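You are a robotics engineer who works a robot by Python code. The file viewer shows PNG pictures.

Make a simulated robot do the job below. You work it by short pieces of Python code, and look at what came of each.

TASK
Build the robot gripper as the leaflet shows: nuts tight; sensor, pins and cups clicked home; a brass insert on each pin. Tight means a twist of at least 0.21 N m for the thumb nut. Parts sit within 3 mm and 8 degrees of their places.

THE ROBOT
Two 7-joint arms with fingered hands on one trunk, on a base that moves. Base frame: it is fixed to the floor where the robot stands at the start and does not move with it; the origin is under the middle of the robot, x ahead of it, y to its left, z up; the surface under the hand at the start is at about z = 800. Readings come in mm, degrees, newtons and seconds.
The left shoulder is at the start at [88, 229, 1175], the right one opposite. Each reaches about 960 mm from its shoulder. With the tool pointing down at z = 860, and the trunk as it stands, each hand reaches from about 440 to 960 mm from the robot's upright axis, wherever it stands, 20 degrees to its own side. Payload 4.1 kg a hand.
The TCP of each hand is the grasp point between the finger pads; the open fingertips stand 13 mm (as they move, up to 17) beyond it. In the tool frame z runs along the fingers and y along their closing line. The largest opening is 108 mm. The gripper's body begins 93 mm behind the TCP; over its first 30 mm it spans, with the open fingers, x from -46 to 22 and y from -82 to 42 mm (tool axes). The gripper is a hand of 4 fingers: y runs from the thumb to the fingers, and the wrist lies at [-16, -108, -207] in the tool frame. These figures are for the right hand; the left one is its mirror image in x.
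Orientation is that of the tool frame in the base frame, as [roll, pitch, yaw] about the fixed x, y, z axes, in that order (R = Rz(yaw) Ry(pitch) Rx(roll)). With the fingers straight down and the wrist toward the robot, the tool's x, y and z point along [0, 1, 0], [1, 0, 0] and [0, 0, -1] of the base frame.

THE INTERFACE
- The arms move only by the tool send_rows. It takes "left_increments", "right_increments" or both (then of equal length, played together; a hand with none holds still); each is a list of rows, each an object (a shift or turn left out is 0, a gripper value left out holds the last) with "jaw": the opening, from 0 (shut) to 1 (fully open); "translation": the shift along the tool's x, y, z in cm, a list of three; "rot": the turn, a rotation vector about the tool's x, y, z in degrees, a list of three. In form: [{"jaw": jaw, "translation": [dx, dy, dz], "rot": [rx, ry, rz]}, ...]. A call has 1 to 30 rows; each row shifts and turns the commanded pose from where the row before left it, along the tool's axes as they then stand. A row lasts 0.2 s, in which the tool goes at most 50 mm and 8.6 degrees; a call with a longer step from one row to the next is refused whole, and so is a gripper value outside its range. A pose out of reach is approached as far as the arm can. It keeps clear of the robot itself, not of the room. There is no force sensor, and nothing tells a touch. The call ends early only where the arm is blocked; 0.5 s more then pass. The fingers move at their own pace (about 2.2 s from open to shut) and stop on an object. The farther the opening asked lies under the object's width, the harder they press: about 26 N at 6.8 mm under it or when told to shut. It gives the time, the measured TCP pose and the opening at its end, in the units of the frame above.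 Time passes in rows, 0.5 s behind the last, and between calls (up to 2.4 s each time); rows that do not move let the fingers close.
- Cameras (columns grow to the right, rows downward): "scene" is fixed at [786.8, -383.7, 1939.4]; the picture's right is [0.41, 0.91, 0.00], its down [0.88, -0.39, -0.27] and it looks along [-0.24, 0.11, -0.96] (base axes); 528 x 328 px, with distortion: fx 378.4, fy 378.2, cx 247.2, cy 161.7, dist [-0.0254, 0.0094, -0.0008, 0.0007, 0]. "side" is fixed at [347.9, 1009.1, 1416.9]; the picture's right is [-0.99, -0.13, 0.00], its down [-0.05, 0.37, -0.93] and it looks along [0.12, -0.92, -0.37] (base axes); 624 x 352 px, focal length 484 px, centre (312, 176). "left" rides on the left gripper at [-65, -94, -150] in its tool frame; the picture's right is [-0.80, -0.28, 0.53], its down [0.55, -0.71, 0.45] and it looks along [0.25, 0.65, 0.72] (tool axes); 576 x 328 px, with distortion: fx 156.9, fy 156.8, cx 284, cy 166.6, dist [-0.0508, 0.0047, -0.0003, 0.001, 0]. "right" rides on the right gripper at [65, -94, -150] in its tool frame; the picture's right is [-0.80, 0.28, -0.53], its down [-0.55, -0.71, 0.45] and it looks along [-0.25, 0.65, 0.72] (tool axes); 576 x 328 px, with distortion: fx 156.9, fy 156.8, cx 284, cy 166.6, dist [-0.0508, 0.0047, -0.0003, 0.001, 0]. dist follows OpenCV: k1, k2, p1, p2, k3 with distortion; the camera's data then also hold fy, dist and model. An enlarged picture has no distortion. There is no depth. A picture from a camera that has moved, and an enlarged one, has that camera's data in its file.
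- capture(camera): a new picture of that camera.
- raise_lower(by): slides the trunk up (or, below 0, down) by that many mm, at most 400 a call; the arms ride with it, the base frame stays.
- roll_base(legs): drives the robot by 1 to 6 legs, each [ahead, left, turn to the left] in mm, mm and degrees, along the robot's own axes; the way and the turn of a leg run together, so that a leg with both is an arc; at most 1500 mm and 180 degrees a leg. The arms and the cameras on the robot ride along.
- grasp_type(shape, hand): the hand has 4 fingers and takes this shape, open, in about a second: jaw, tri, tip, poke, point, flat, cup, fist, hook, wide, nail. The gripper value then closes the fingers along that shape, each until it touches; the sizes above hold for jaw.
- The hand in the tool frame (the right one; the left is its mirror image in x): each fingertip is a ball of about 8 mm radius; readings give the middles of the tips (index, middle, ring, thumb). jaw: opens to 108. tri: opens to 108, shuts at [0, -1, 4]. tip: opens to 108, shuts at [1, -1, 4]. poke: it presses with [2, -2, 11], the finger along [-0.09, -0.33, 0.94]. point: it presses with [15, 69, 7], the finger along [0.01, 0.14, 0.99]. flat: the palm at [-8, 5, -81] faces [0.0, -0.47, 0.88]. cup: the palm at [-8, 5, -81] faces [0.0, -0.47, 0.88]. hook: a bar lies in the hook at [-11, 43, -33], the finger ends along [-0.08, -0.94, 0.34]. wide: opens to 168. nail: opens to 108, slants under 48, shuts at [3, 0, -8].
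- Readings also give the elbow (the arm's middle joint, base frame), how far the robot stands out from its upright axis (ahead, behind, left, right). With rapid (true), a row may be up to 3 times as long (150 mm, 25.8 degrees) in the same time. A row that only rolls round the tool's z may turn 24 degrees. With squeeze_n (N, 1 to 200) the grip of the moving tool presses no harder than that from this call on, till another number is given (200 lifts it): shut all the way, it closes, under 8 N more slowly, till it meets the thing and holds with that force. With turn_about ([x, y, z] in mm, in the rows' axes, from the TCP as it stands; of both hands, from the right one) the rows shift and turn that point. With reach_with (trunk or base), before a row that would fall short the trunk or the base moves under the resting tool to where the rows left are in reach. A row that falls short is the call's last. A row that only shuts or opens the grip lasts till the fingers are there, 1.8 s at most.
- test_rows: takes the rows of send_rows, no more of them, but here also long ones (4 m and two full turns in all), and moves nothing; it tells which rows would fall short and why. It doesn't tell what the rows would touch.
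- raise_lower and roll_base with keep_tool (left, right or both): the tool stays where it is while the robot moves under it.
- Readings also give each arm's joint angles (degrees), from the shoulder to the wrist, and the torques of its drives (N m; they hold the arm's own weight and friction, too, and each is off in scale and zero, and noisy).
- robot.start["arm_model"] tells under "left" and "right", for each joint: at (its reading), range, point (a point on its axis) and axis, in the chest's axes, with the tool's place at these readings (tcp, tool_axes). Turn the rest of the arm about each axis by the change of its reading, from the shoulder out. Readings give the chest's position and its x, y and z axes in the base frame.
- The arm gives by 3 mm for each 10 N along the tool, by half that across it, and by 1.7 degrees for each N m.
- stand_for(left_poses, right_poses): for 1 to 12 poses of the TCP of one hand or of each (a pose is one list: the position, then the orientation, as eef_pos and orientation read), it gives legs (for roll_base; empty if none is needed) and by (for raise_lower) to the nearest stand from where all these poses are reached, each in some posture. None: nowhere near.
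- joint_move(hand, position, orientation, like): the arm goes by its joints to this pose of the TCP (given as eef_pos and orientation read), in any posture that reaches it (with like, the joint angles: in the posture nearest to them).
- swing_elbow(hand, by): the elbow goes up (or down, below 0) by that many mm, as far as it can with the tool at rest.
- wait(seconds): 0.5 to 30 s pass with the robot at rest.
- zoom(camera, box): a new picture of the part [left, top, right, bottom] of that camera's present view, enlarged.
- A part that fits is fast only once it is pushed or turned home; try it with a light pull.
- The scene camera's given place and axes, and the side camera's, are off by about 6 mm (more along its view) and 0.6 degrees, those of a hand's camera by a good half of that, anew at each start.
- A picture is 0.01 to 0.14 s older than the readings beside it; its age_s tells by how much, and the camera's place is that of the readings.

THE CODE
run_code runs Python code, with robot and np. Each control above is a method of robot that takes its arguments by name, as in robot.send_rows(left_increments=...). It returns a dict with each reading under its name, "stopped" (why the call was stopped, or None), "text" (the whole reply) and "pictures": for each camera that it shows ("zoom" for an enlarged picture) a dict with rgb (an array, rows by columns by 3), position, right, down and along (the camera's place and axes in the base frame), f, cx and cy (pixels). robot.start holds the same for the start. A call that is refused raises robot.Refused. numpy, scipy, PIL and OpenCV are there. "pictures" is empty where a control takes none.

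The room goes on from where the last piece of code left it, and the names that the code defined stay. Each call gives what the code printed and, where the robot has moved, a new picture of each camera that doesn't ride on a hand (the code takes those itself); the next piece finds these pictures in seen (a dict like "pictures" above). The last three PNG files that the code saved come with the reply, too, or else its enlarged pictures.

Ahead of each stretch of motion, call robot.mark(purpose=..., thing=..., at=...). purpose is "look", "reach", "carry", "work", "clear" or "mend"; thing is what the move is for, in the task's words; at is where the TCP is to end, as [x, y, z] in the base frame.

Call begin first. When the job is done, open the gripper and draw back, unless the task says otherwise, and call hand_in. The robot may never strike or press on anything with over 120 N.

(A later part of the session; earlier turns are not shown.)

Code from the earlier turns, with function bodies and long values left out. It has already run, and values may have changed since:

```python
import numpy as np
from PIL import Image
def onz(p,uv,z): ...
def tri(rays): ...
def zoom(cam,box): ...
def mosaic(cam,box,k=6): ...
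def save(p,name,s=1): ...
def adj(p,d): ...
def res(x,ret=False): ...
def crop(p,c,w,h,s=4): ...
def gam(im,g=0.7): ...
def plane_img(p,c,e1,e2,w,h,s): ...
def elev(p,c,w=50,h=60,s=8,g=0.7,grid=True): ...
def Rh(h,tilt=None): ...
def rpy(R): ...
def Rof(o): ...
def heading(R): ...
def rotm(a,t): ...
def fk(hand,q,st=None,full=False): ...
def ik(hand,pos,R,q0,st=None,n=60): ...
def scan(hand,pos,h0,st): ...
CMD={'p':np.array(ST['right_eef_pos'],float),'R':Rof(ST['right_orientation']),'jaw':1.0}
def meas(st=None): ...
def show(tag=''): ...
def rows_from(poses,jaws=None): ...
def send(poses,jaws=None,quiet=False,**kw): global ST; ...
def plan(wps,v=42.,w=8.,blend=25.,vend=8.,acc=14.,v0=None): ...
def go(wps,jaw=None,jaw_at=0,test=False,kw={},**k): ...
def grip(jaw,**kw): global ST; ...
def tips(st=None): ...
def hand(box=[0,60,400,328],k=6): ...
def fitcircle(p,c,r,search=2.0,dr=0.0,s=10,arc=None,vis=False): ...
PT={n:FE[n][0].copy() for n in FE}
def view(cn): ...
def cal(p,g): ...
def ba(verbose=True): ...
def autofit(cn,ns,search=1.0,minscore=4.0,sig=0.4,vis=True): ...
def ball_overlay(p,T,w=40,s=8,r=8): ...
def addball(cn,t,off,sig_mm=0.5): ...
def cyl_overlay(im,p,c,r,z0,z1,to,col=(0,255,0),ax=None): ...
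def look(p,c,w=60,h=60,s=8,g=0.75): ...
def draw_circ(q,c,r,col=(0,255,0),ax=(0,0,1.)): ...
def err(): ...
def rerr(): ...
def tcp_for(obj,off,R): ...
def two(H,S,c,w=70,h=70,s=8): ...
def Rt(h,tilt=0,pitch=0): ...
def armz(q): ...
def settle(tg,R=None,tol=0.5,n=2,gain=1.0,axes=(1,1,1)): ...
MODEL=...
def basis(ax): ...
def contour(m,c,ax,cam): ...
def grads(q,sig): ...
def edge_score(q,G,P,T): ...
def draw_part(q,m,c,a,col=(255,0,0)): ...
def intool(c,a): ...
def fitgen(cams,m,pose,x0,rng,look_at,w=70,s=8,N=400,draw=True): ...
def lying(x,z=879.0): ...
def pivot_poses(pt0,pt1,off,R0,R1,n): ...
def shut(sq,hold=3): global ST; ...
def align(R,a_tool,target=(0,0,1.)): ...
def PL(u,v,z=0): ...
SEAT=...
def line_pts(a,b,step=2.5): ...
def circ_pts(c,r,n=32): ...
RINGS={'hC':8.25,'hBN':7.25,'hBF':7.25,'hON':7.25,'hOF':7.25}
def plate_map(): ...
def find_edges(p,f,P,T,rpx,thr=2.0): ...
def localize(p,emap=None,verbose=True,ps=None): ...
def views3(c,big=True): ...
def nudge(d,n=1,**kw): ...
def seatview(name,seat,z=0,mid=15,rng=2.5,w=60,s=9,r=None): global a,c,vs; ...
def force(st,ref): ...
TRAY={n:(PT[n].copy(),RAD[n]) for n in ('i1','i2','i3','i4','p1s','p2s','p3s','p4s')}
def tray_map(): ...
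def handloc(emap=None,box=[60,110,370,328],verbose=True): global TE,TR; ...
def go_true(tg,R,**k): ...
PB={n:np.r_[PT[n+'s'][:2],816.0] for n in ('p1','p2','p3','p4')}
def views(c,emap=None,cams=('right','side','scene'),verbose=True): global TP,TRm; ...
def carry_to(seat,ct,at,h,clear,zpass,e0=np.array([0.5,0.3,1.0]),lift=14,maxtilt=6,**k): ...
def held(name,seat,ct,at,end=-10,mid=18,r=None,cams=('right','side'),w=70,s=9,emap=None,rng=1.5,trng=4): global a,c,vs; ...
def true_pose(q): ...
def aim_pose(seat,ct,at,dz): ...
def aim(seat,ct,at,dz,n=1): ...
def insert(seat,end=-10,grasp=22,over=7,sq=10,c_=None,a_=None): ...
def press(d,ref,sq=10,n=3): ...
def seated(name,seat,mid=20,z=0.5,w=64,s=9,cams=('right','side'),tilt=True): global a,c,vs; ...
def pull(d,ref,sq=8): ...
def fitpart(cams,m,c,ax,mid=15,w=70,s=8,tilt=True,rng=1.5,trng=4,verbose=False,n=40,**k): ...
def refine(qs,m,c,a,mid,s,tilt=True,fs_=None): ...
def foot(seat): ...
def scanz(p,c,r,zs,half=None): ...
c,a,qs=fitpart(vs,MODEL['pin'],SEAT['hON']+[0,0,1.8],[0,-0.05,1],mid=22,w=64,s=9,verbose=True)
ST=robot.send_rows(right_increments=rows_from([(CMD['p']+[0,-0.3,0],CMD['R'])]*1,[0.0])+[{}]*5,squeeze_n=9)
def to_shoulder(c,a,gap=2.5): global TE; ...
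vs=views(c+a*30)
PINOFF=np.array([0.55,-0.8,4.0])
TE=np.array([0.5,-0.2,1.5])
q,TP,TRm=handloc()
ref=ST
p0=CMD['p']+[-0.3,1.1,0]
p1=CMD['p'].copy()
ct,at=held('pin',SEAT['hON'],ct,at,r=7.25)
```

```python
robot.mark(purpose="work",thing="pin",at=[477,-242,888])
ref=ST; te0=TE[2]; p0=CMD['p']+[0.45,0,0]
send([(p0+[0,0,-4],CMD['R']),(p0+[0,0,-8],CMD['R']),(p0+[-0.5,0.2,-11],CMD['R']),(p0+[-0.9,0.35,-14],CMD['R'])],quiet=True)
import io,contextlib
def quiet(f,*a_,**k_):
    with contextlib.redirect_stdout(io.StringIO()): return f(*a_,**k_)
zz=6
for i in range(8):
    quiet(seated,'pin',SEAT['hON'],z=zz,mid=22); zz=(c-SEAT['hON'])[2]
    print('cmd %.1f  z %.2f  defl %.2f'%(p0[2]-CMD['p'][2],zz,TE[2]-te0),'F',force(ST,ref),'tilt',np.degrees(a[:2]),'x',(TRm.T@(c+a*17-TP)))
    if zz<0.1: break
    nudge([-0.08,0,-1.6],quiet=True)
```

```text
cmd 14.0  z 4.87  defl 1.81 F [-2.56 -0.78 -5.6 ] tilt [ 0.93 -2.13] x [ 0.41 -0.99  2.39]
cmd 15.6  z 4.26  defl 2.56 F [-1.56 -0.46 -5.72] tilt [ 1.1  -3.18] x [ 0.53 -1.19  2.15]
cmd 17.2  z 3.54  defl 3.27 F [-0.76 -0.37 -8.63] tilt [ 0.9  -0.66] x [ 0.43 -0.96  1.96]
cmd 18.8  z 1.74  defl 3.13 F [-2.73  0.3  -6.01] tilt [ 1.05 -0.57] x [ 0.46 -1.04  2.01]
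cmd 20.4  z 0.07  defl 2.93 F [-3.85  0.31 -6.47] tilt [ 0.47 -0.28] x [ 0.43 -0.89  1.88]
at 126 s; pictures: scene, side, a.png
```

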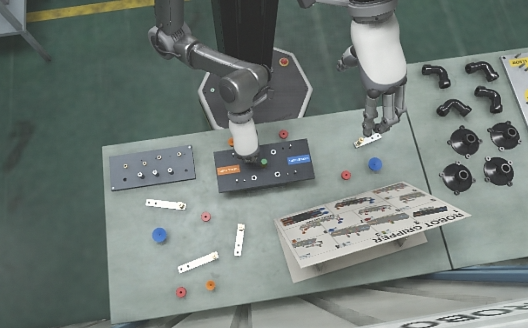

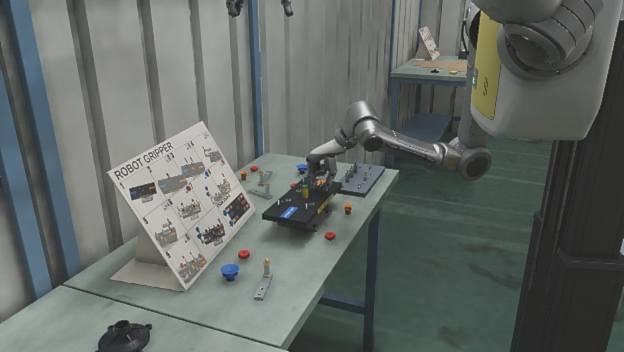

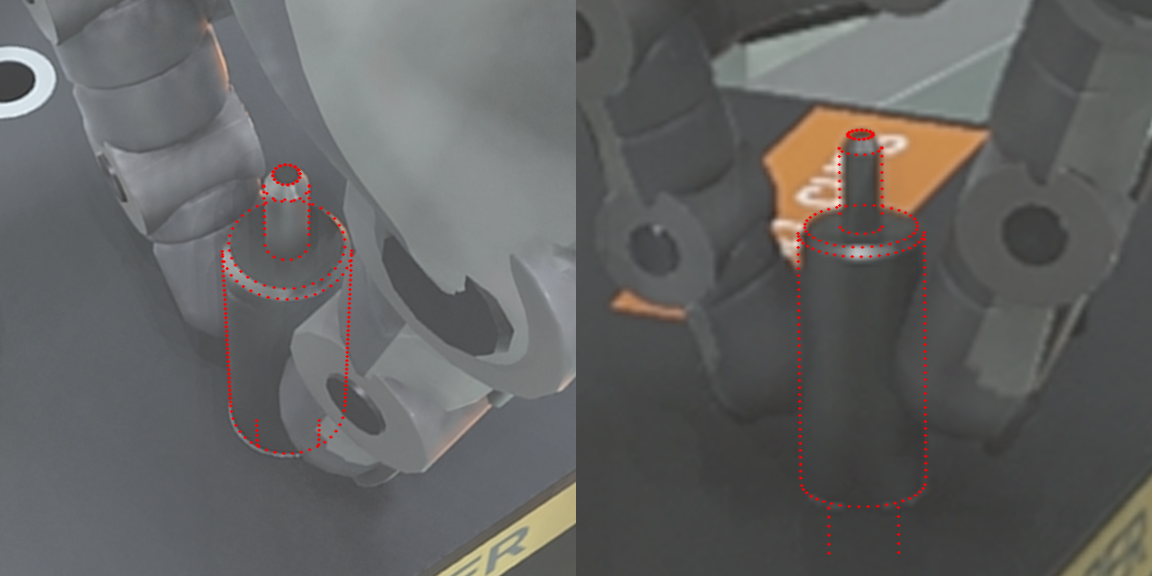

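```python
p0=CMD['p'].copy()
send([(p0+[-0.06*z,0.02*z,-z],CMD['R']) for z in (3,7,11)],squeeze_n=24); print('  press F',force(ST,ref))
send([(p0+[-0.06*z,0.02*z,-z],CMD['R']) for z in (6,0,-3,-4.2)]); print('  pull F',force(ST,ref))
seated('pin',SEAT['hON'],z=0,mid=22); foot(SEAT['hON']); print(TRm.T@(c+a*17-TP))
```

```text
t 127.1 pos [ 477.3 -241.7  885.8] h -14.9 err [ 1.96  0.24 12.8 ] rerr [-0.07 -0.87  0.18] w 8.9 stopped None
  press F [ -2.81   1.83 -20.28]
 t 128.4 pos [ 476.6 -243.4  887.6] h -14.9 err [ 0.34 -1.16 -0.6 ] rerr [-0.08 -0.14  0.18] w 7.5 stopped None
  pull F [-0.05 -1.69  2.48]
  loc [-0.03  0.37  0.29  0.06 -0.07 -0.09] n 256 / 268 med 0.32
  true [ 477.57 -242.64  888.36] true-cmd [ 1.32 -0.4   0.15] [-0.06 -0.13  0.21]
  seated [-0.03 -0.09  0.13] tilt [ 0.86 -1.02]
[ 0.68 -0.68  1.18]
at 128 s; pictures: scene, side, a.png
```

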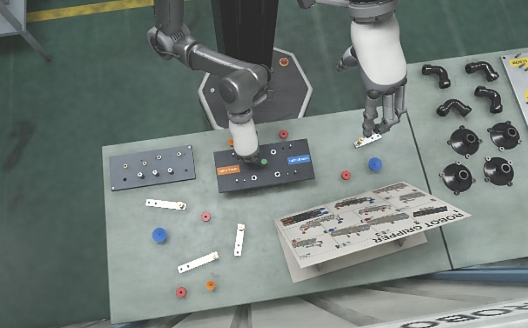

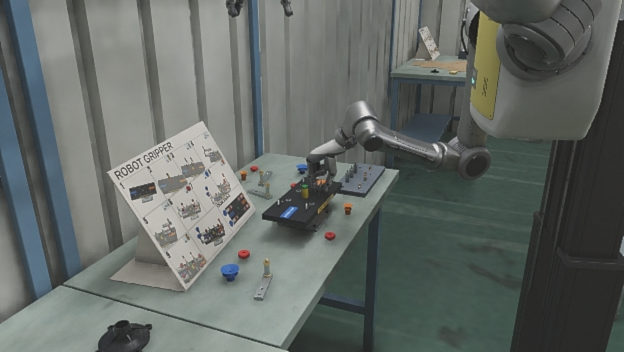

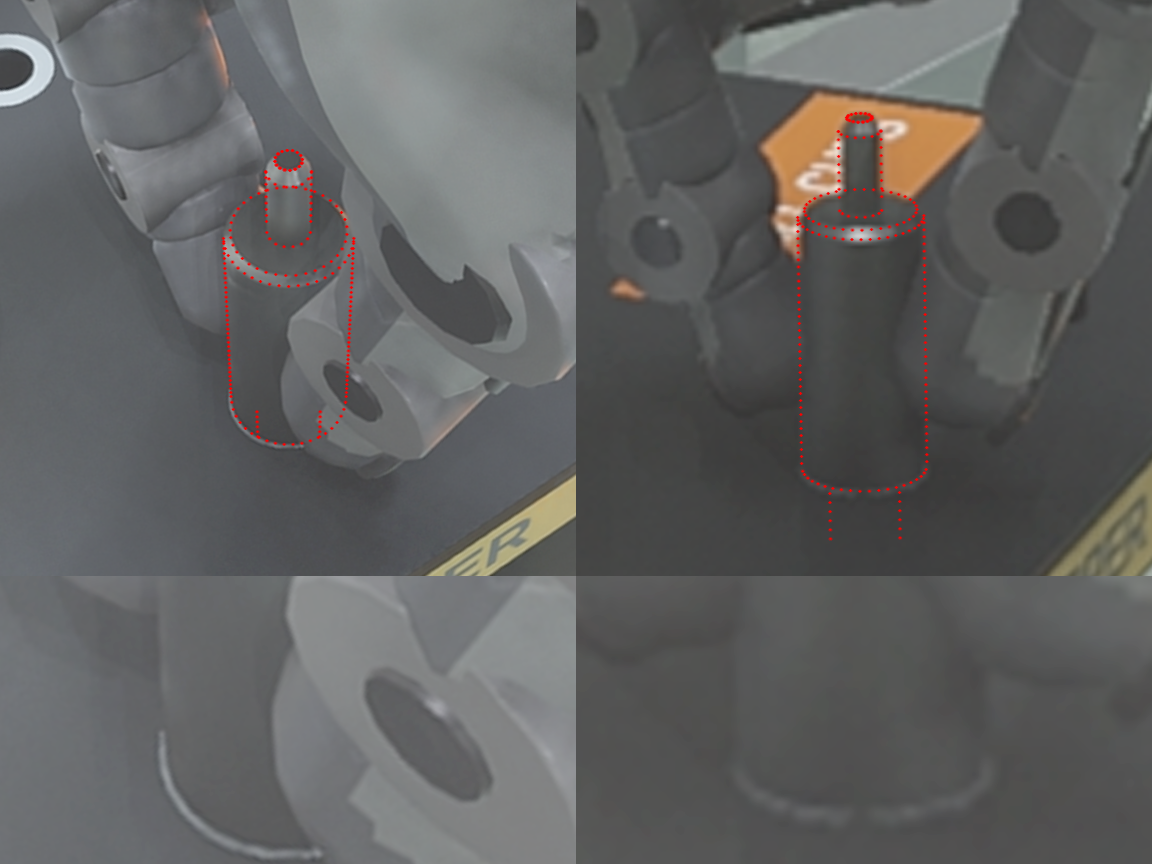

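```python
del RINGS['hON']
def let_go(thing,jaw=0.24,down=3.5,up=48,at=None):
    robot.mark(purpose="clear",thing=thing,at=[float(v) for v in CMD['p']+[0,0,up]])
    p0=CMD['p']-[0,0,down]; send([(p0,CMD['R'])]*4,[jaw,None,None,None],quiet=True)
def reach_pin(n,zpass=950,h=-15):
    R=Rh(h); tg=tcp_for(PB[n]+[0,0,19.5],PINOFF,R); p0=CMD['p'].copy()
    robot.mark(purpose="reach",thing="pin",at=[float(v) for v in tg])
    go([(np.r_[p0[:2],zpass],None),(np.r_[tg[:2],zpass-25],R),(tg+[0,0,12]-[0.3,0.3,0.5],R)],v0=8,vend=6,acc=12,v=40,blend=[25,40])
    q,p,Rr=handloc(tray_map()); go_true(tg,R)
    global TP,TRm,vs
    q,TP,TRm=handloc(tray_map()); d=TRm.T@(PB[n]+[0,0,19.5]-TP)-PINOFF; print('  off',d)
    if abs(d[0])>0.5 or abs(d[1])>0.8: nudge(TRm@[d[0],d[1],0])
    qq=look(q,PB[n]+[0,0,22],64,64,9); draw_part(qq,MODEL['pin'],PB[n],[0,0,1]); save(qq,'a.png')
PB={n:np.r_[PT[n+'s'][:2],816.1] for n in ('p1','p2','p3','p4')}; PINOFF=np.array([0.65,-1.2,4.0])
let_go('pin'); reach_pin('p2')
```

```text
t 132.7 pos [ 414.3 -479.5  853.8] h -15.2 err [-1.25  0.36  2.7 ] rerr [ 0.19 -0.05 -0.2 ] w 28.6 stopped None
  loc [ 0.7  -1.04 -0.8   0.06  0.03  0.01] n 262 / 297 med 0.65
  true [ 416.23 -480.17  853.65] true-cmd [ 0.68 -0.31  2.55] [ 0.11  0.   -0.27]
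 t 133.8 pos [ 416.3 -479.9  839.8] h -14.5 err [ 1.13 -0.65  2.75] rerr [-0.02 -0.48  0.23] w 28.6 stopped None
  loc [-0.05 -0.71 -1.1  -0.05 -0.1   0.06] n 187 / 247 med 0.65
  true [ 415.78 -479.34  839.5 ] true-cmd [ 0.61 -0.09  2.45] [-0.1  -0.54  0.01]
  off [-0.18  0.09 -0.11]
at 134 s; pictures: scene, side, a.png
```

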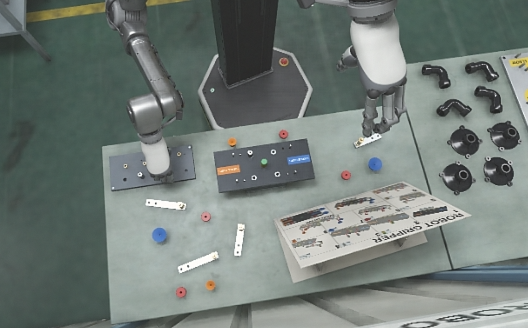

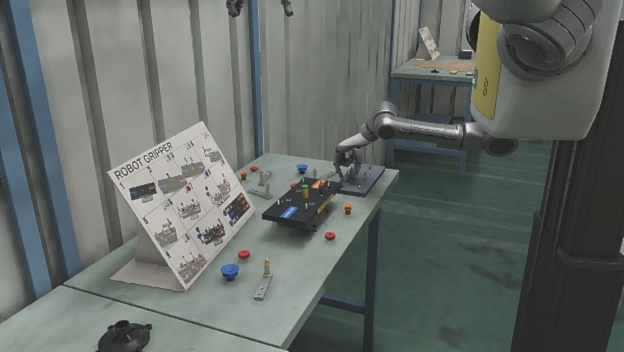

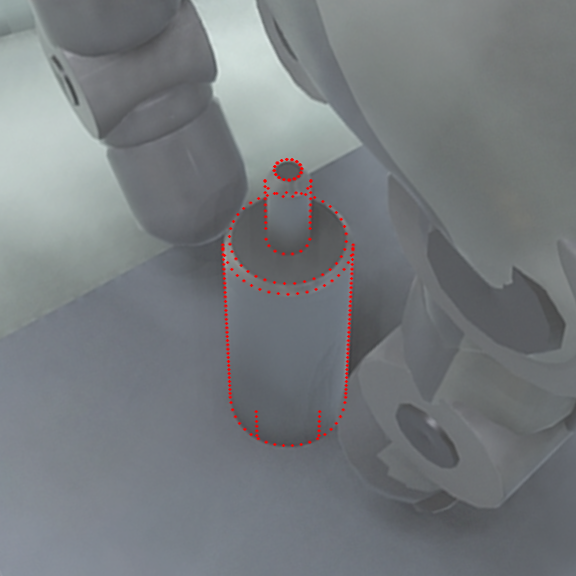

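```python
def fetch_pin(n,seat):
    global ct,at
    shut(9,4); del TRAY[n+'s']
    ct=np.array([0.65,-1.8,23.8]); at=np.array([0,0.015,-1]); at/=np.linalg.norm(at)
    robot.mark(purpose="carry",thing="pin",at=[float(v) for v in SEAT[seat]-Rh(-15)@ct])
    carry_to(SEAT[seat],ct,at,-15,14.5,955 if seat[1]=='B' else 947,e0=np.array([0.7,0,1.3]))
    ct,at=held('pin',SEAT[seat],ct,at,r=7.25)
fetch_pin('p2','hOF')
```

```text
shut t 136.3 pos [ 416.3 -480.1  839.8] h -14.5 err [ 1.13 -0.85  2.75] rerr [-0.02 -0.48  0.23] w 11.3 stopped None
  tips [[0.9, 13.3, 3.5], [-9.3, -3.0, -63.1], [-26.8, -5.0, -70.0], [-0.5, -12.6, 3.3]]
 t 139.8 pos [ 545.4 -260.   908.1] h -14.9 err [1.08 0.4  1.02] rerr [-0.09 -0.33  0.1 ] w 12.4 stopped None
  tips [1.5, 12.7, 2.9] [-0.5, -12.6, 3.3] q [5.0, 16.9, -21.2, 117.6, -7.0, -86.0, 40.5] elbow [135.5, -337.3, 978.8]
  loc [-0.41  1.72  0.24 -0.03 -0.07  0.02] n 348 / 365 med 0.39
  true [ 545.7  -259.44  907.98] true-cmd [1.38 0.95 0.91] [-0.12 -0.35  0.15]
  end off [2.1  1.93 5.34] tilt [0.52 0.29] in tool [ 2.05 -0.72 22.58] [ 0.01  0.03 -1.  ]
at 140 s; pictures: scene, side, a.png
```

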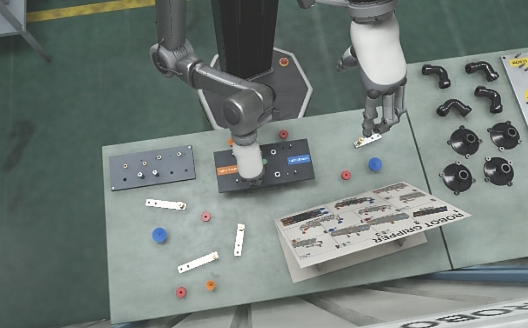

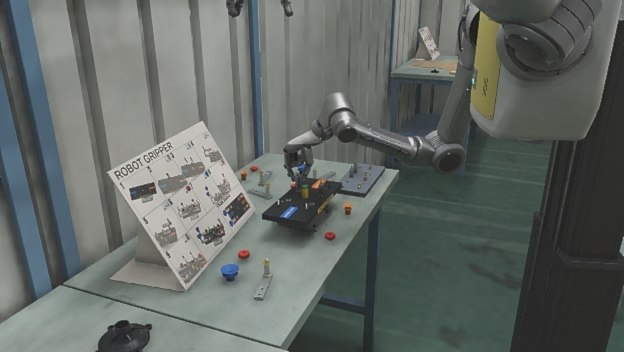

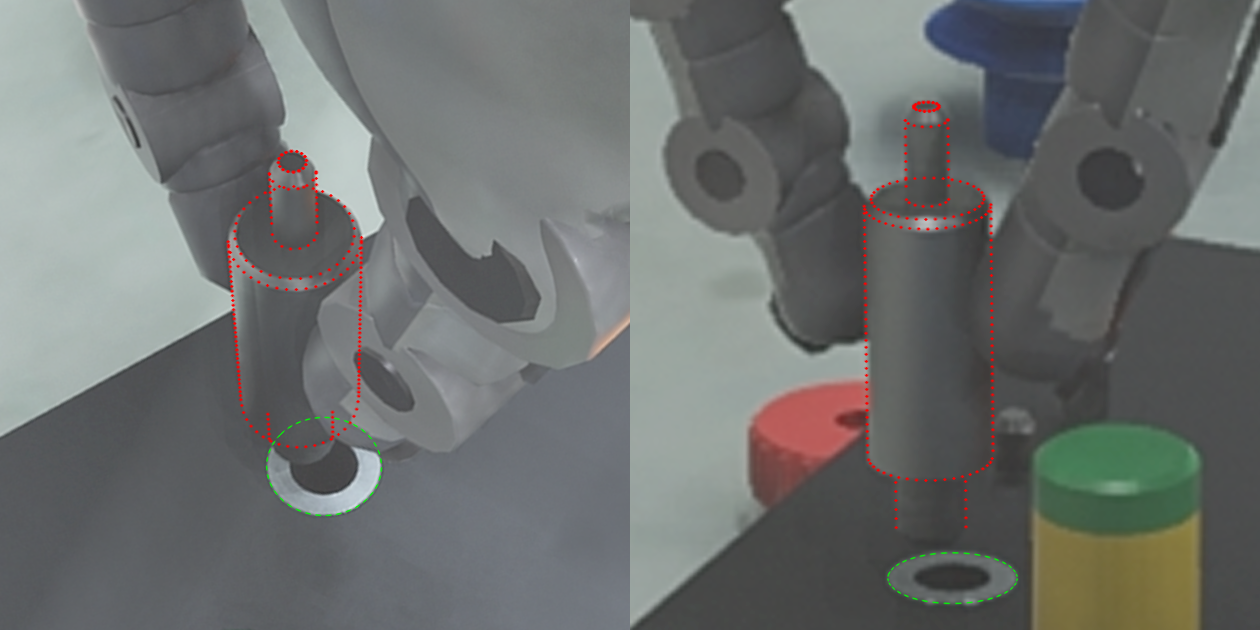

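```python
def over(name,seat,end=-10,hgt=1.8,tol=0.55,**k):
    global ct,at
    for i in range(3):
        e=c+a*end-seat
        if np.hypot(e[0],e[1])<tol or (i>0 and np.hypot(e[0],e[1])<0.8): return
        nudge([-e[0],-e[1],min(0,hgt-e[2])]); ct,at=held(name,seat,ct,at,end=end,**k)
def enter(seat,end=-10,grasp=20,depth=4.6):
    global ref,te0
    e=c+a*end-seat; p0=CMD['p']-[e[0],e[1],0]; gap=e[2]; lean=-a*(grasp-end); lean[2]=0; ref=ST; te0=TE[2]; ps=[]
    if np.hypot(e[0],e[1])>0.3 or gap>3: ps.append((p0-[0,0,max(0,gap-1.2)],CMD['R']))
    ps+=[(p0-[0,0,gap+z]+lean*f,CMD['R']) for z,f in ((2,0),(depth,0.7))]
    send(ps,quiet=True); return lean*0.3
over('pin',SEAT['hOF'],r=7.25)
robot.mark(purpose="work",thing="pin",at=[float(v) for v in CMD['p']-[0,0,12]])
lean=enter(SEAT['hOF']); print(force(ST,ref))
seated('pin',SEAT['hOF'],z=6,mid=22); print(TRm.T@(c+a*19-TP))
```

```text
t 140.5 pos [ 542.8 -261.9  904.1] h -14.9 err [0.58 0.43 0.56] rerr [-0.09 -0.33  0.1 ] w 12.9 stopped None
  loc [ 0.33  0.31 -0.34 -0.21 -0.15 -0.02] n 356 / 375 med 0.43
  true [ 543.39 -261.6   904.54] true-cmd [1.17 0.73 1.  ] [-0.13 -0.49  0.13]
  end off [-0.39 -0.06  2.09] tilt [0.87 0.17] in tool [ 2.14 -0.94 22.39] [ 0.01  0.04 -1.  ]
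[-0.58  0.19 -1.94]
  loc [ 0.76  0.05  0.48 -0.32 -0.16 -0.13] n 343 / 371 med 0.35
  true [ 543.74 -262.69  899.64] true-cmd [ 1.45 -0.36  2.79] [-0.14 -0.66  0.14]
  seated [ 0.19 -0.27  7.48] tilt [ 0.47 -2.25]
[ 2.3  -0.28  3.12]
at 142 s; pictures: scene, side, a.png
```

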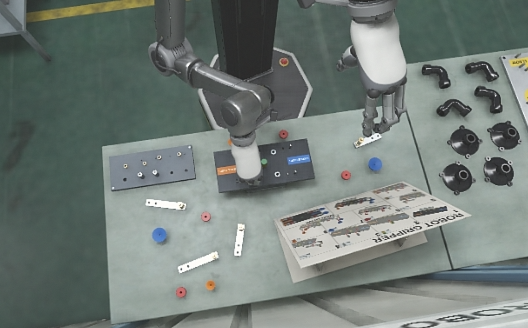

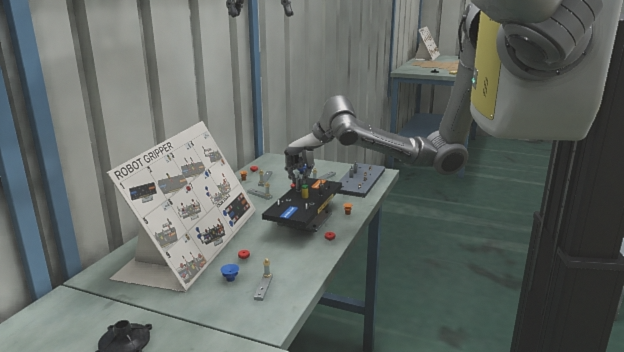

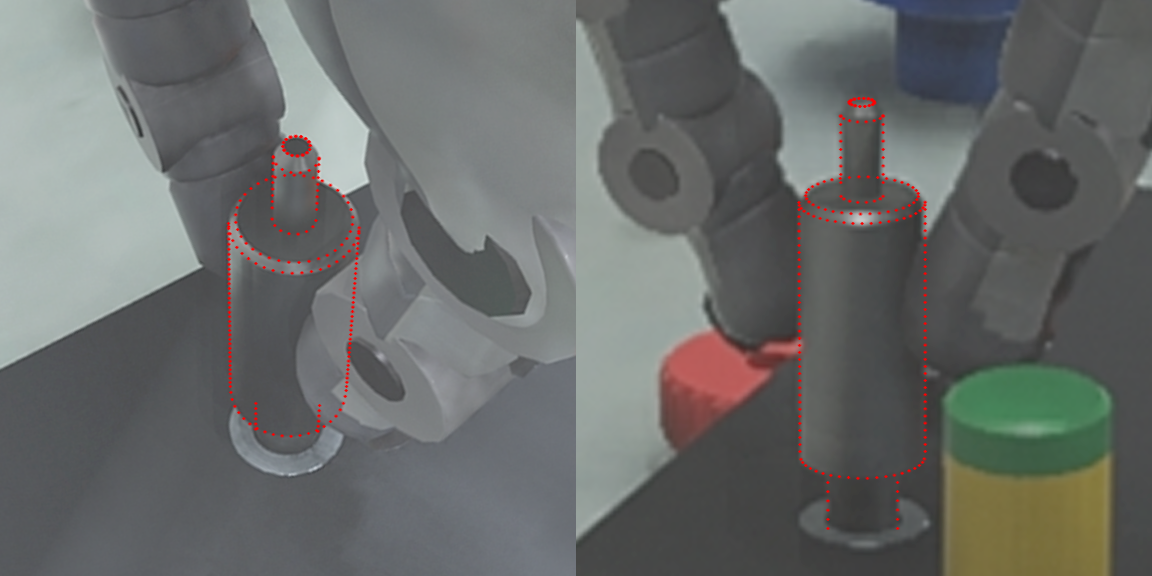

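```python
def press_pin(seat,over=9.5,sq=20,grasp=19):
    global p0
    zc=(c-seat)[2]; d=TE[2]-te0; g=c+a*grasp-seat; p0=CMD['p']-[g[0],g[1],0]
    tot=zc-d+over; zs=np.linspace(0,tot,int(np.ceil(tot/3.2))+1)
    ps=[(p0,CMD['R'])]+[(p0+[-0.06*z*over/tot,0.03*z*over/tot,-z],CMD['R']) for z in zs]
    send(ps,squeeze_n=sq); print('  press F',force(ST,ref),ST['right_fingertips'][0],ST['right_fingertips'][3])
    seated('pin',seat,z=0,mid=22); foot(seat); print('  in tool',TRm.T@(c+a*19-TP),'defl',TE[2]-te0)
press_pin(SEAT['hOF'])
```

```text
t 143.5 pos [ 543.  -261.8  890.2] h -14.9 err [ 1.63 -0.77  8.54] rerr [-0.09 -0.74  0.1 ] w 11.7 stopped None
  press F [ -0.97   3.18 -12.6 ] [0.0, 12.3, 2.4] [1.5, -11.0, 2.3]
  loc [ 0.36  0.71 -1.86 -0.26 -0.12  0.02] n 311 / 364 med 0.42
  true [ 543.07 -261.87  890.51] true-cmd [ 1.7  -0.84  8.85] [-0.21 -0.98  0.09]
  seated [ 0.15  0.06 -0.12] tilt [0.21 0.33]
  in tool [2.8  0.18 1.58] defl 7.848505191942309
at 143 s; pictures: scene, side, a.png
```

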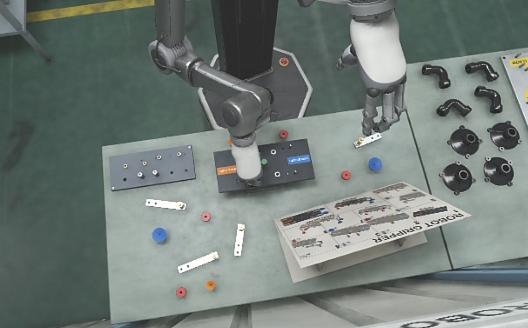

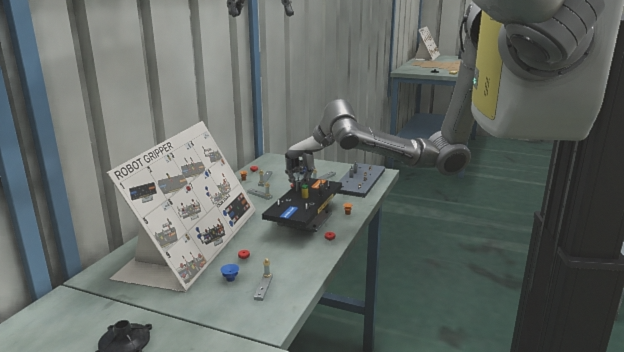

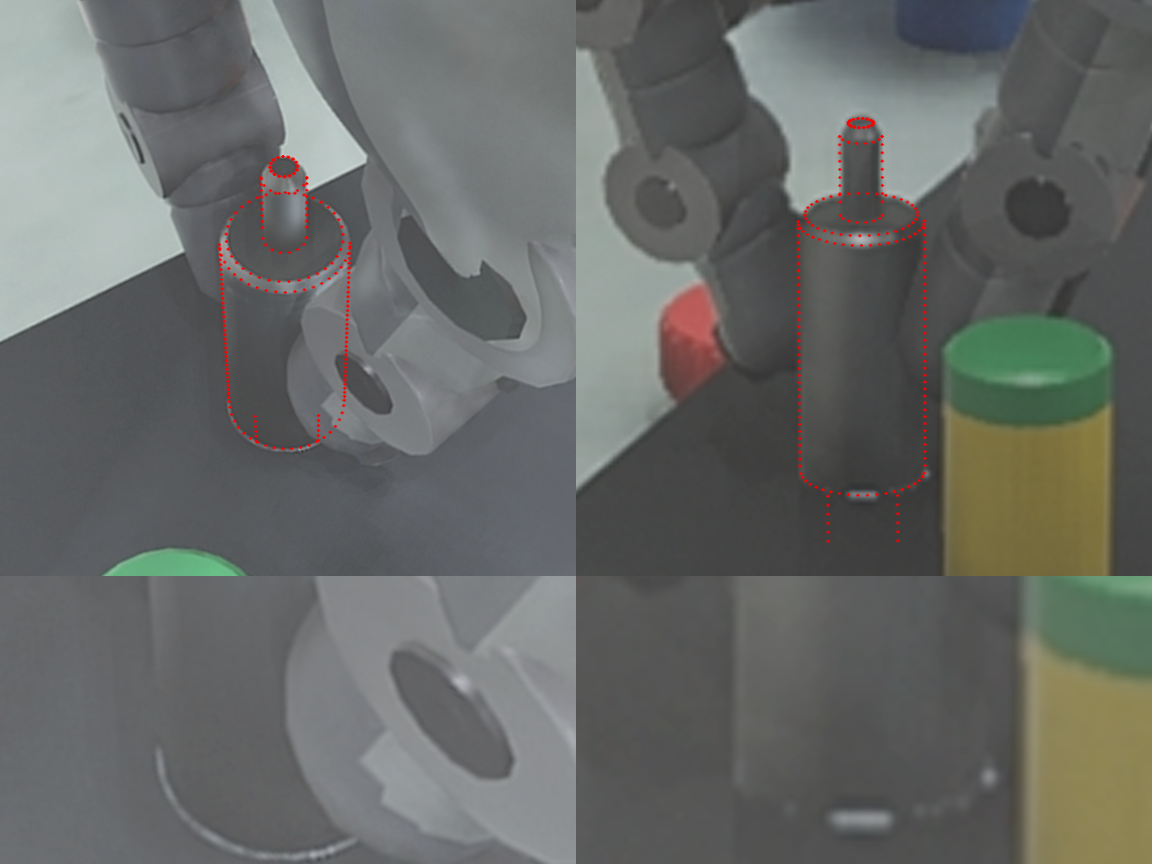

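```python
def pull_pin(seat,extra=2.2,sq=12):
    d=TE[2]-te0; p1=CMD['p'].copy(); tot=d+0.8+extra
    send([(p1+np.array([0.06*d,-0.03*d,0])*t+[0,0,tot*t],CMD['R']) for t in (.45,.8,1)],squeeze_n=sq); print('  pull F',force(ST,ref))
    seated('pin',seat,z=0,mid=22); foot(seat)
pull_pin(SEAT['hOF'])
```

```text
t 144.6 pos [ 542.3 -261.7  892. ] h -15.0 err [ 0.46 -0.43 -0.51] rerr [-0.09 -0.33 -0.  ] w 10.7 stopped None
  pull F [-1.8   1.36  2.15]
  loc [-0.24  0.21 -0.53 -0.17 -0.18 -0.05] n 321 / 368 med 0.43
  true [ 542.9  -261.66  892.4 ] true-cmd [ 1.06 -0.39 -0.1 ] [-0.17 -0.51  0.15]
  seated [0.18 0.08 0.09] tilt [-0.98  1.09]
at 145 s; pictures: scene, side, a.png
```

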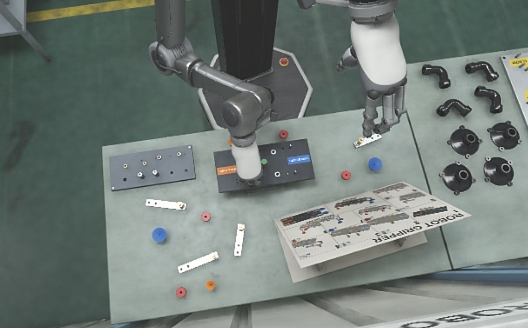

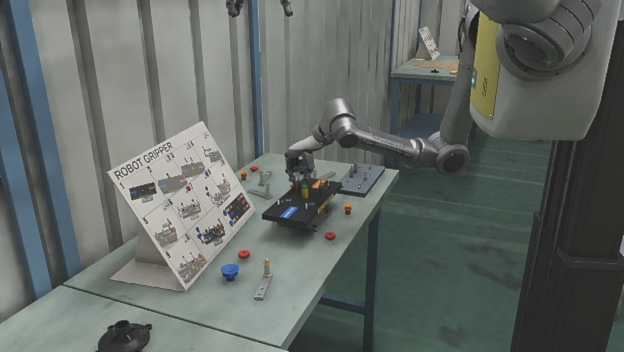

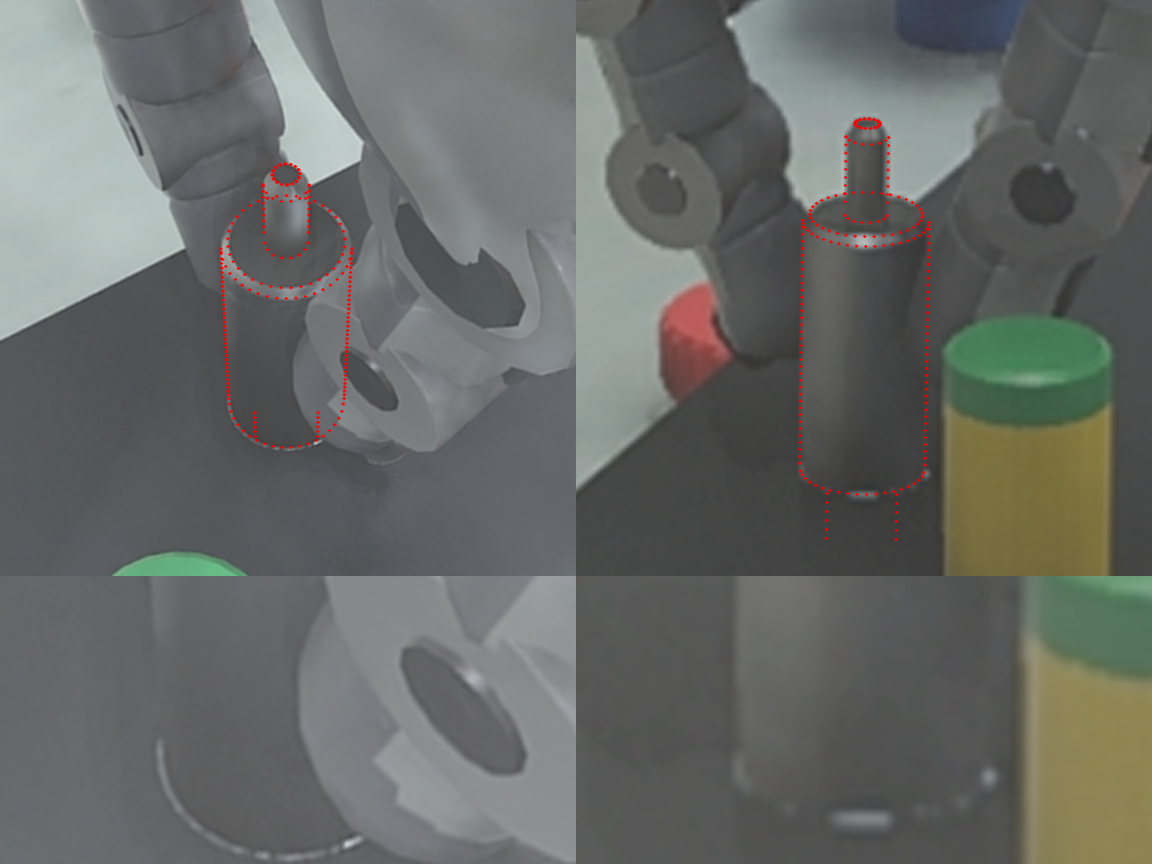

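```python
del RINGS['hOF']; PINOFF=np.array([0.3,-0.9,4.0])
let_go('pin'); reach_pin('p3'); im=np.array(Image.open('a.png'))
def fixedviews():
    return [cal(mosaic('scene',[205,130,325,200]),'scene'),cal(mosaic('side',[255,150,360,230]),'side')]
def checkpins(ns,fv=None):
    fv=fv or fixedviews(); ims=[]
    for n in ns:
        c2,a2,qs=fitpart(fv,MODEL['pin'],SEAT[n],[0,0,1],mid=21,w=50,s=6,trng=2,n=20); print(n,c2-SEAT[n],np.degrees(a2[:2])); ims.append(np.vstack([q['rgb'] for q in qs]))
    return np.hstack(ims)
save(checkpins(['hON','hOF']),'b.png'); save(im,'a.png')
```

```text
t 149.1 pos [ 403.4 -523.1  851.4] h -15.1 err [-0.25 -0.22  0.3 ] rerr [-0.27 -0.24 -0.1 ] w 27.1 stopped None
  loc [-0.5   1.33 -0.24  0.03  0.12  0.01] n 241 / 276 med 0.56
  true [ 404.19 -523.41  851.9 ] true-cmd [ 0.54 -0.53  0.8 ] [-0.17 -0.11  0.06]
 t 150.2 pos [ 404.6 -522.1  841.2] h -15.1 err [ 1.18 -0.04  2.4 ] rerr [-0.34 -0.37 -0.04] w 27.1 stopped None
  loc [-0.73  0.15 -0.89 -0.06 -0.03 -0.06] n 214 / 260 med 0.54
  true [ 404.87 -521.7   840.8 ] true-cmd [1.46 0.36 2.01] [-0.31 -0.26  0.1 ]
  off [-1.09 -0.68  1.2 ]
 t 150.7 pos [ 403.5 -522.5  840.3] h -15.1 err [1.02 0.43 1.5 ] rerr [-0.44 -0.34 -0.04] w 27.1 stopped None
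hON [-0.2  -0.03  0.23] [ 0.81 -2.07]
hOF [0.14 0.42 0.1 ] [-0.16  0.62]
at 151 s; pictures: scene, side, b.png, a.png
```

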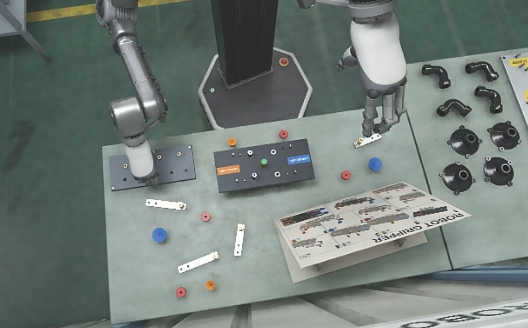

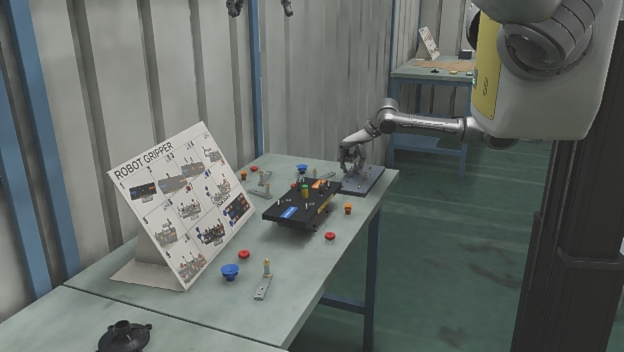

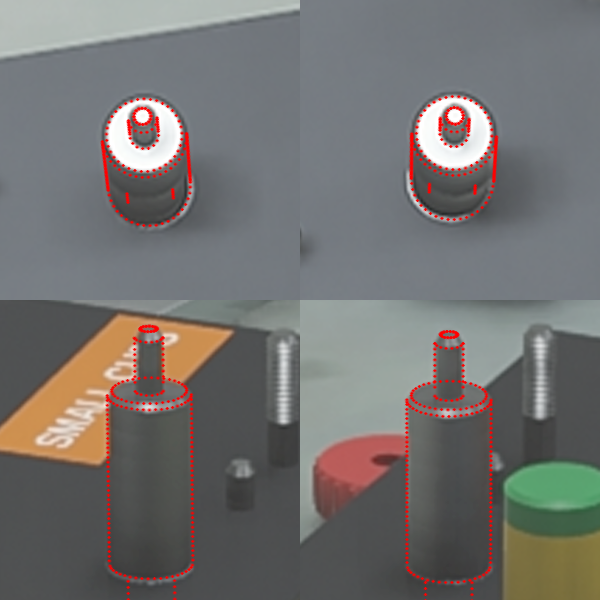

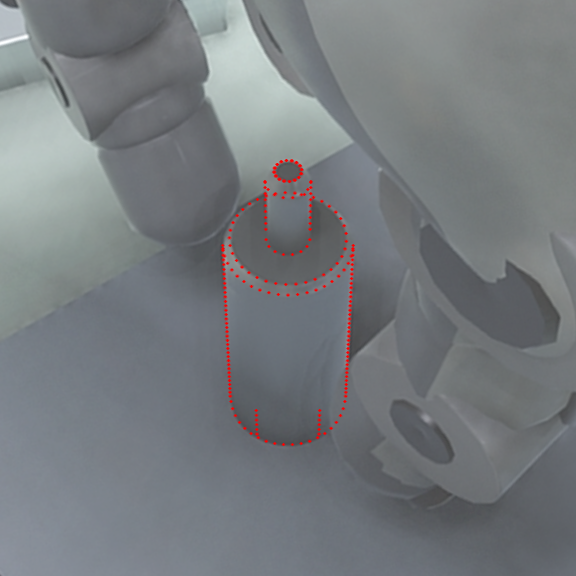

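```python
def fetch_pin(n,seat):
    global ct,at
    shut(9,4); del TRAY[n+'s']
    ct=np.array([1.0,-1.2,23.3]); at=np.array([0,0.025,-1]); at/=np.linalg.norm(at)
    robot.mark(purpose="carry",thing="pin",at=[float(v) for v in SEAT[seat]-Rh(-15)@ct])
    carry_to(SEAT[seat],ct,at,-15,14.5,962,e0=np.array([1.1,0.3,1.2]))
    ct,at=held('pin',SEAT[seat],ct,at,r=7.25)
fetch_pin('p3','hBF')
```

```text
shut t 152.9 pos [ 403.5 -522.4  840.3] h -15.1 err [1.02 0.53 1.5 ] rerr [-0.44 -0.34 -0.04] w 10.6 stopped None
  tips [[1.5, 11.1, 4.0], [-8.8, -3.1, -61.1], [-27.2, -5.9, -68.1], [-0.5, -14.8, 3.3]]
 t 157.2 pos [ 562.9 -194.3  907.8] h -15.1 err [ 1.89 -0.41  1.13] rerr [ 0.37 -0.17 -0.1 ] w 10.3 stopped None
  tips [1.5, 11.1, 4.0] [-0.5, -14.8, 3.3] q [10.2, 15.2, -29.9, 113.5, -10.7, -88.3, 48.7] elbow [165.7, -320.8, 982.6]
  loc [-0.98  0.34  0.19 -0.05 -0.17  0.05] n 315 / 334 med 0.28
  true [ 562.35 -193.95  907.66] true-cmd [ 1.34 -0.06  0.98] [ 0.09 -0.17  0.02]
  end off [-0.73  1.53  3.36] tilt [0.41 0.21] in tool [ 2.58 -2.65 24.19] [ 0.01  0.03 -1.  ]
at 157 s; pictures: scene, side, a.png
```

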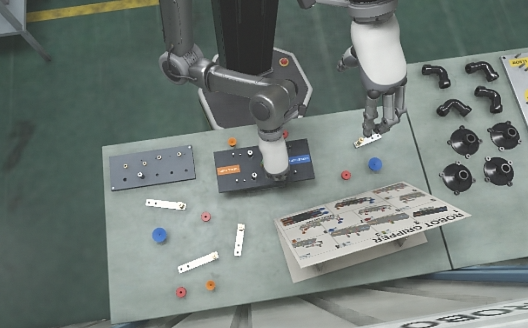

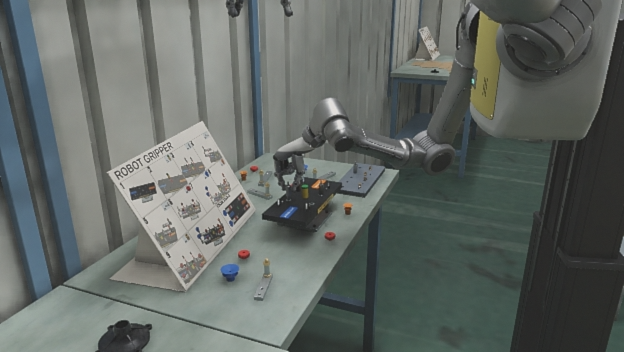

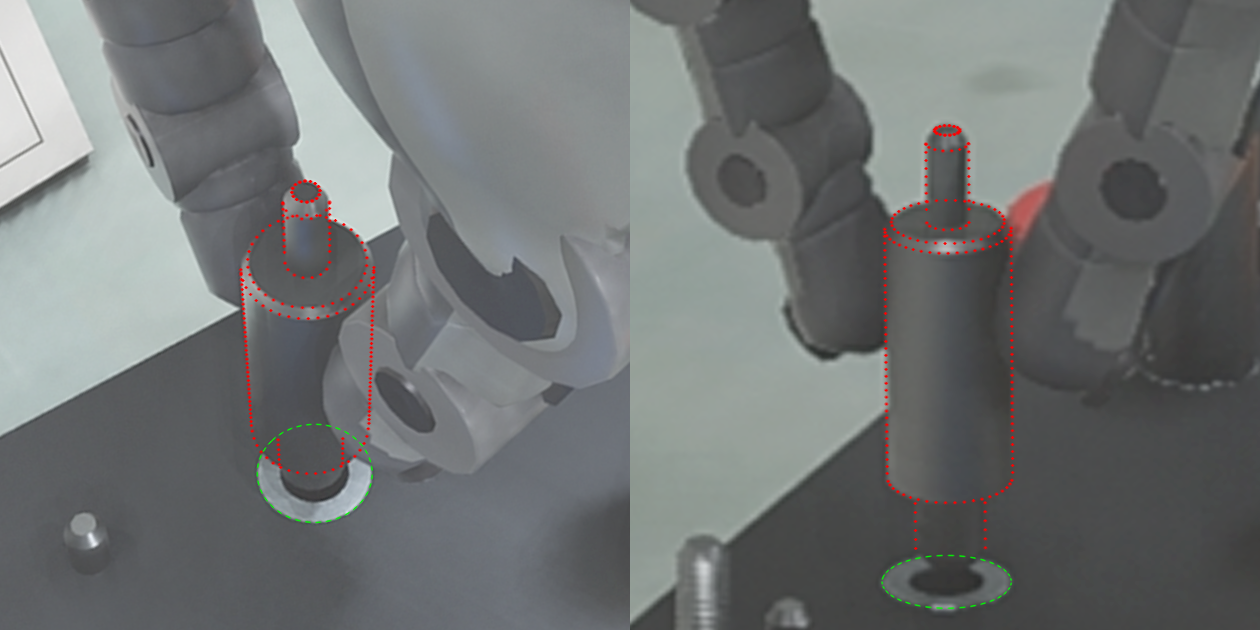

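```python
over('pin',SEAT['hBF'],r=7.25)
robot.mark(purpose="work",thing="pin",at=[float(v) for v in CMD['p']-[0,0,12]])
enter(SEAT['hBF']); print(force(ST,ref))
seated('pin',SEAT['hBF'],z=6.5,mid=22); print(TRm.T@(c+a*19-TP))
if 4<(c-SEAT['hBF'])[2]<8.3: press_pin(SEAT['hBF'],over=11)
```

```text
t 157.7 pos [ 562.8 -193.8  905.5] h -15.1 err [1.06 1.63 0.38] rerr [ 0.37 -0.17 -0.1 ] w 7.3 stopped None
  loc [-1.07  0.12 -1.53 -0.06 -0.14  0.08] n 310 / 343 med 0.30
  true [ 563.26 -194.86  907.41] true-cmd [1.52 0.56 2.29] [ 0.13 -0.21  0.04]
  end off [-1.26  0.72  2.2 ] tilt [ 2.67 -0.44] in tool [ 2.26 -3.69 25.08] [ 0.01  0.07 -1.  ]
 t 158.4 pos [ 562.9 -195.3  906.1] h -15.1 err [-0.1   0.84  1.38] rerr [ 0.37 -0.17 -0.1 ] w 7.2 stopped None
  loc [-0.53  0.72  0.11 -0.   -0.03 -0.04] n 302 / 343 med 0.30
  true [ 564.23 -195.69  906.69] true-cmd [1.23 0.45 1.97] [ 0.14 -0.24  0.04]
  end off [-0.39  0.03  1.83] tilt [ 2.55 -0.36] in tool [ 2.37 -3.84 24.73] [ 0.01  0.07 -1.  ]
[-1.27  0.6  -1.69]
  loc [ 0.05 -0.25 -1.66 -0.1  -0.18 -0.03] n 298 / 337 med 0.27
  true [ 564.04 -195.49  901.76] true-cmd [1.59 0.55 3.48] [ 0.12 -0.27  0.02]
  seated [0.36 0.04 7.48] tilt [ 1.47 -0.04]
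[ 2.56 -2.32  5.18]
 t 161.6 pos [ 563.2 -195.   891.2] h -15.0 err [2.25 0.74 9.89] rerr [ 0.05 -0.6  -0.  ] w 8.2 stopped None
  press F [ -2.65   2.54 -12.94] [2.3, 10.0, 4.7] [0.4, -13.1, 2.0]
  loc [-1.28 -0.32  0.53 -0.02 -0.15  0.03] n 300 / 331 med 0.36
  true [ 562.55 -196.25  891.81] true-cmd [ 1.6  -0.51 10.5 ] [-0.24 -0.71  0.02]
  seated [ 0.19  0.07 -0.02] tilt [-0.03  0.39]
  in tool [ 3.7  -1.71  2.71] defl 8.524097431207224
at 162 s; pictures: scene, side, a.png
```

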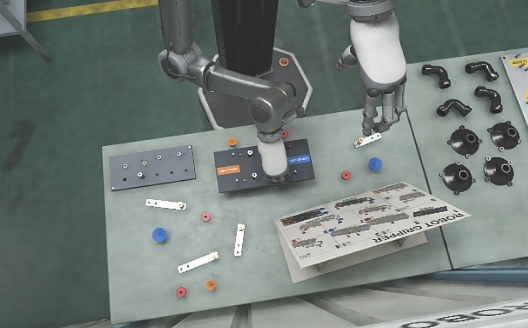

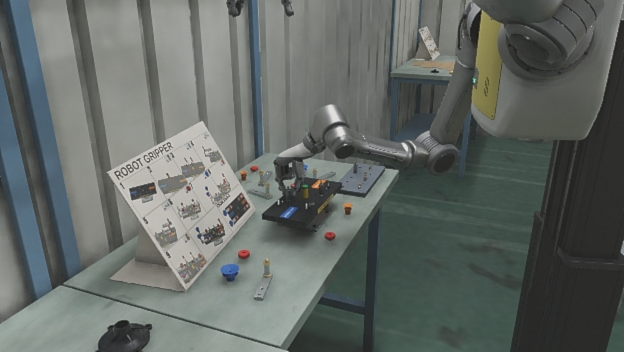

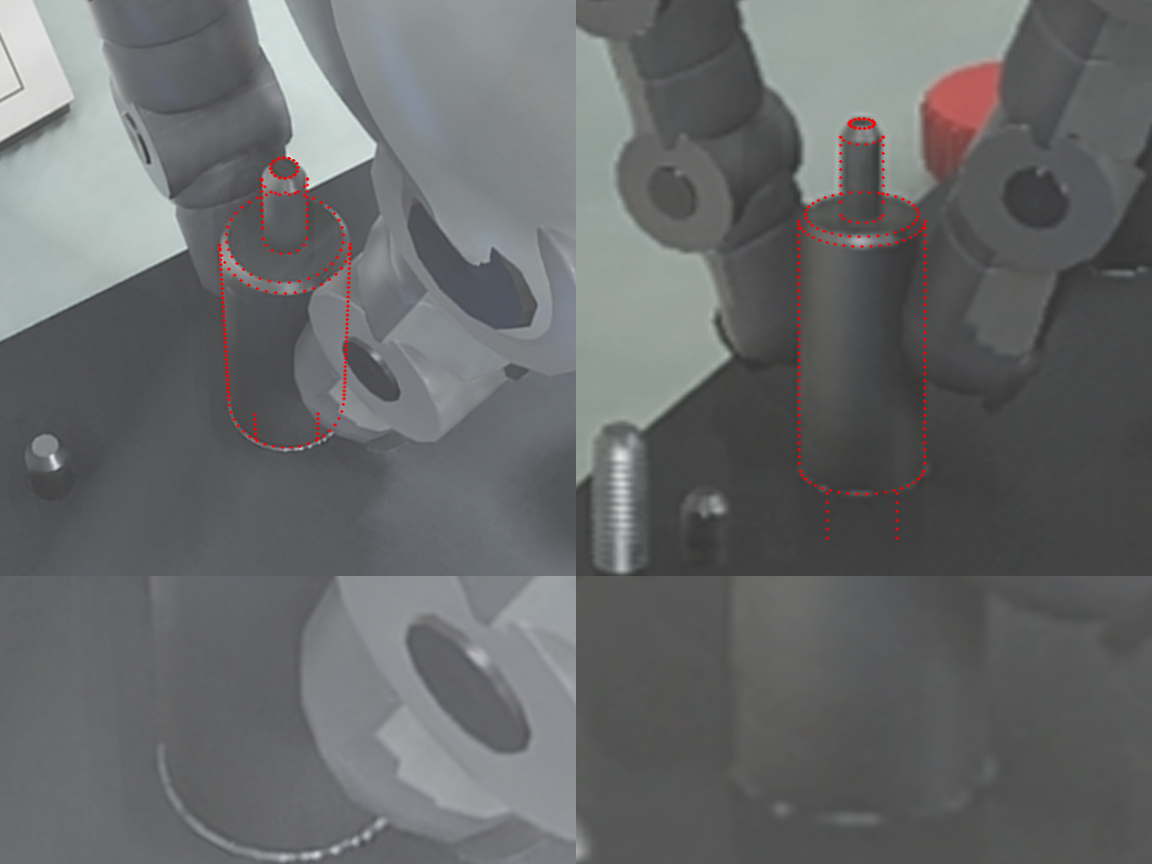

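```python
pull_pin(SEAT['hBF'],extra=1.8,sq=8)
if (c-SEAT['hBF'])[2]<0.4 and np.degrees(np.hypot(*a[:2]))<2.5:
    del RINGS['hBF']; PINOFF=np.array([-0.2,-1.1,4.0])
    let_go('pin'); reach_pin('p4',zpass=955)
```

```text
t 162.7 pos [ 562.5 -195.7  893.3] h -15.0 err [1.04 0.29 0.86] rerr [-0.14 -0.14  0.  ] w 8.3 stopped None
  pull F [-2.96  2.53  0.51]
  loc [-0.1   0.24  0.09 -0.12 -0.06  0.02] n 290 / 313 med 0.30
  true [ 562.45 -195.94  893.37] true-cmd [0.99 0.05 0.93] [-0.29 -0.12  0.01]
  seated [ 0.14 -0.01 -0.04] tilt [-0.27  0.83]
 t 167.9 pos [ 395.1 -566.8  853.3] h -14.8 err [ 2.78 -0.94  2.2 ] rerr [-0.1  -0.39  0.2 ] w 27.0 stopped None
  loc [-0.19 -0.19 -0.26 -0.01  0.07  0.02] n 261 / 295 med 0.49
  true [ 394.39 -566.98  853.14] true-cmd [ 2.07 -1.13  2.04] [-0.14 -0.27  0.19]
 t 168.9 pos [ 391.2 -565.4  838.9] h -15.2 err [ 0.65 -0.97  1.34] rerr [-0.11 -0.18 -0.01] w 27.0 stopped None
  loc [-0.05  0.49  0.33  0.01  0.03 -0.17] n 244 / 290 med 0.50
  true [ 391.25 -564.76  838.41] true-cmd [ 0.7  -0.33  0.84] [-0.01 -0.19  0.  ]
  off [-0.42  1.54 -1.2 ]
 t 169.3 pos [ 392.1 -565.5  837.3] h -15.2 err [ 0.17 -0.26 -0.26] rerr [-0.11 -0.18 -0.01] w 27.0 stopped None
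at 169 s; pictures: scene, side, a.png
```

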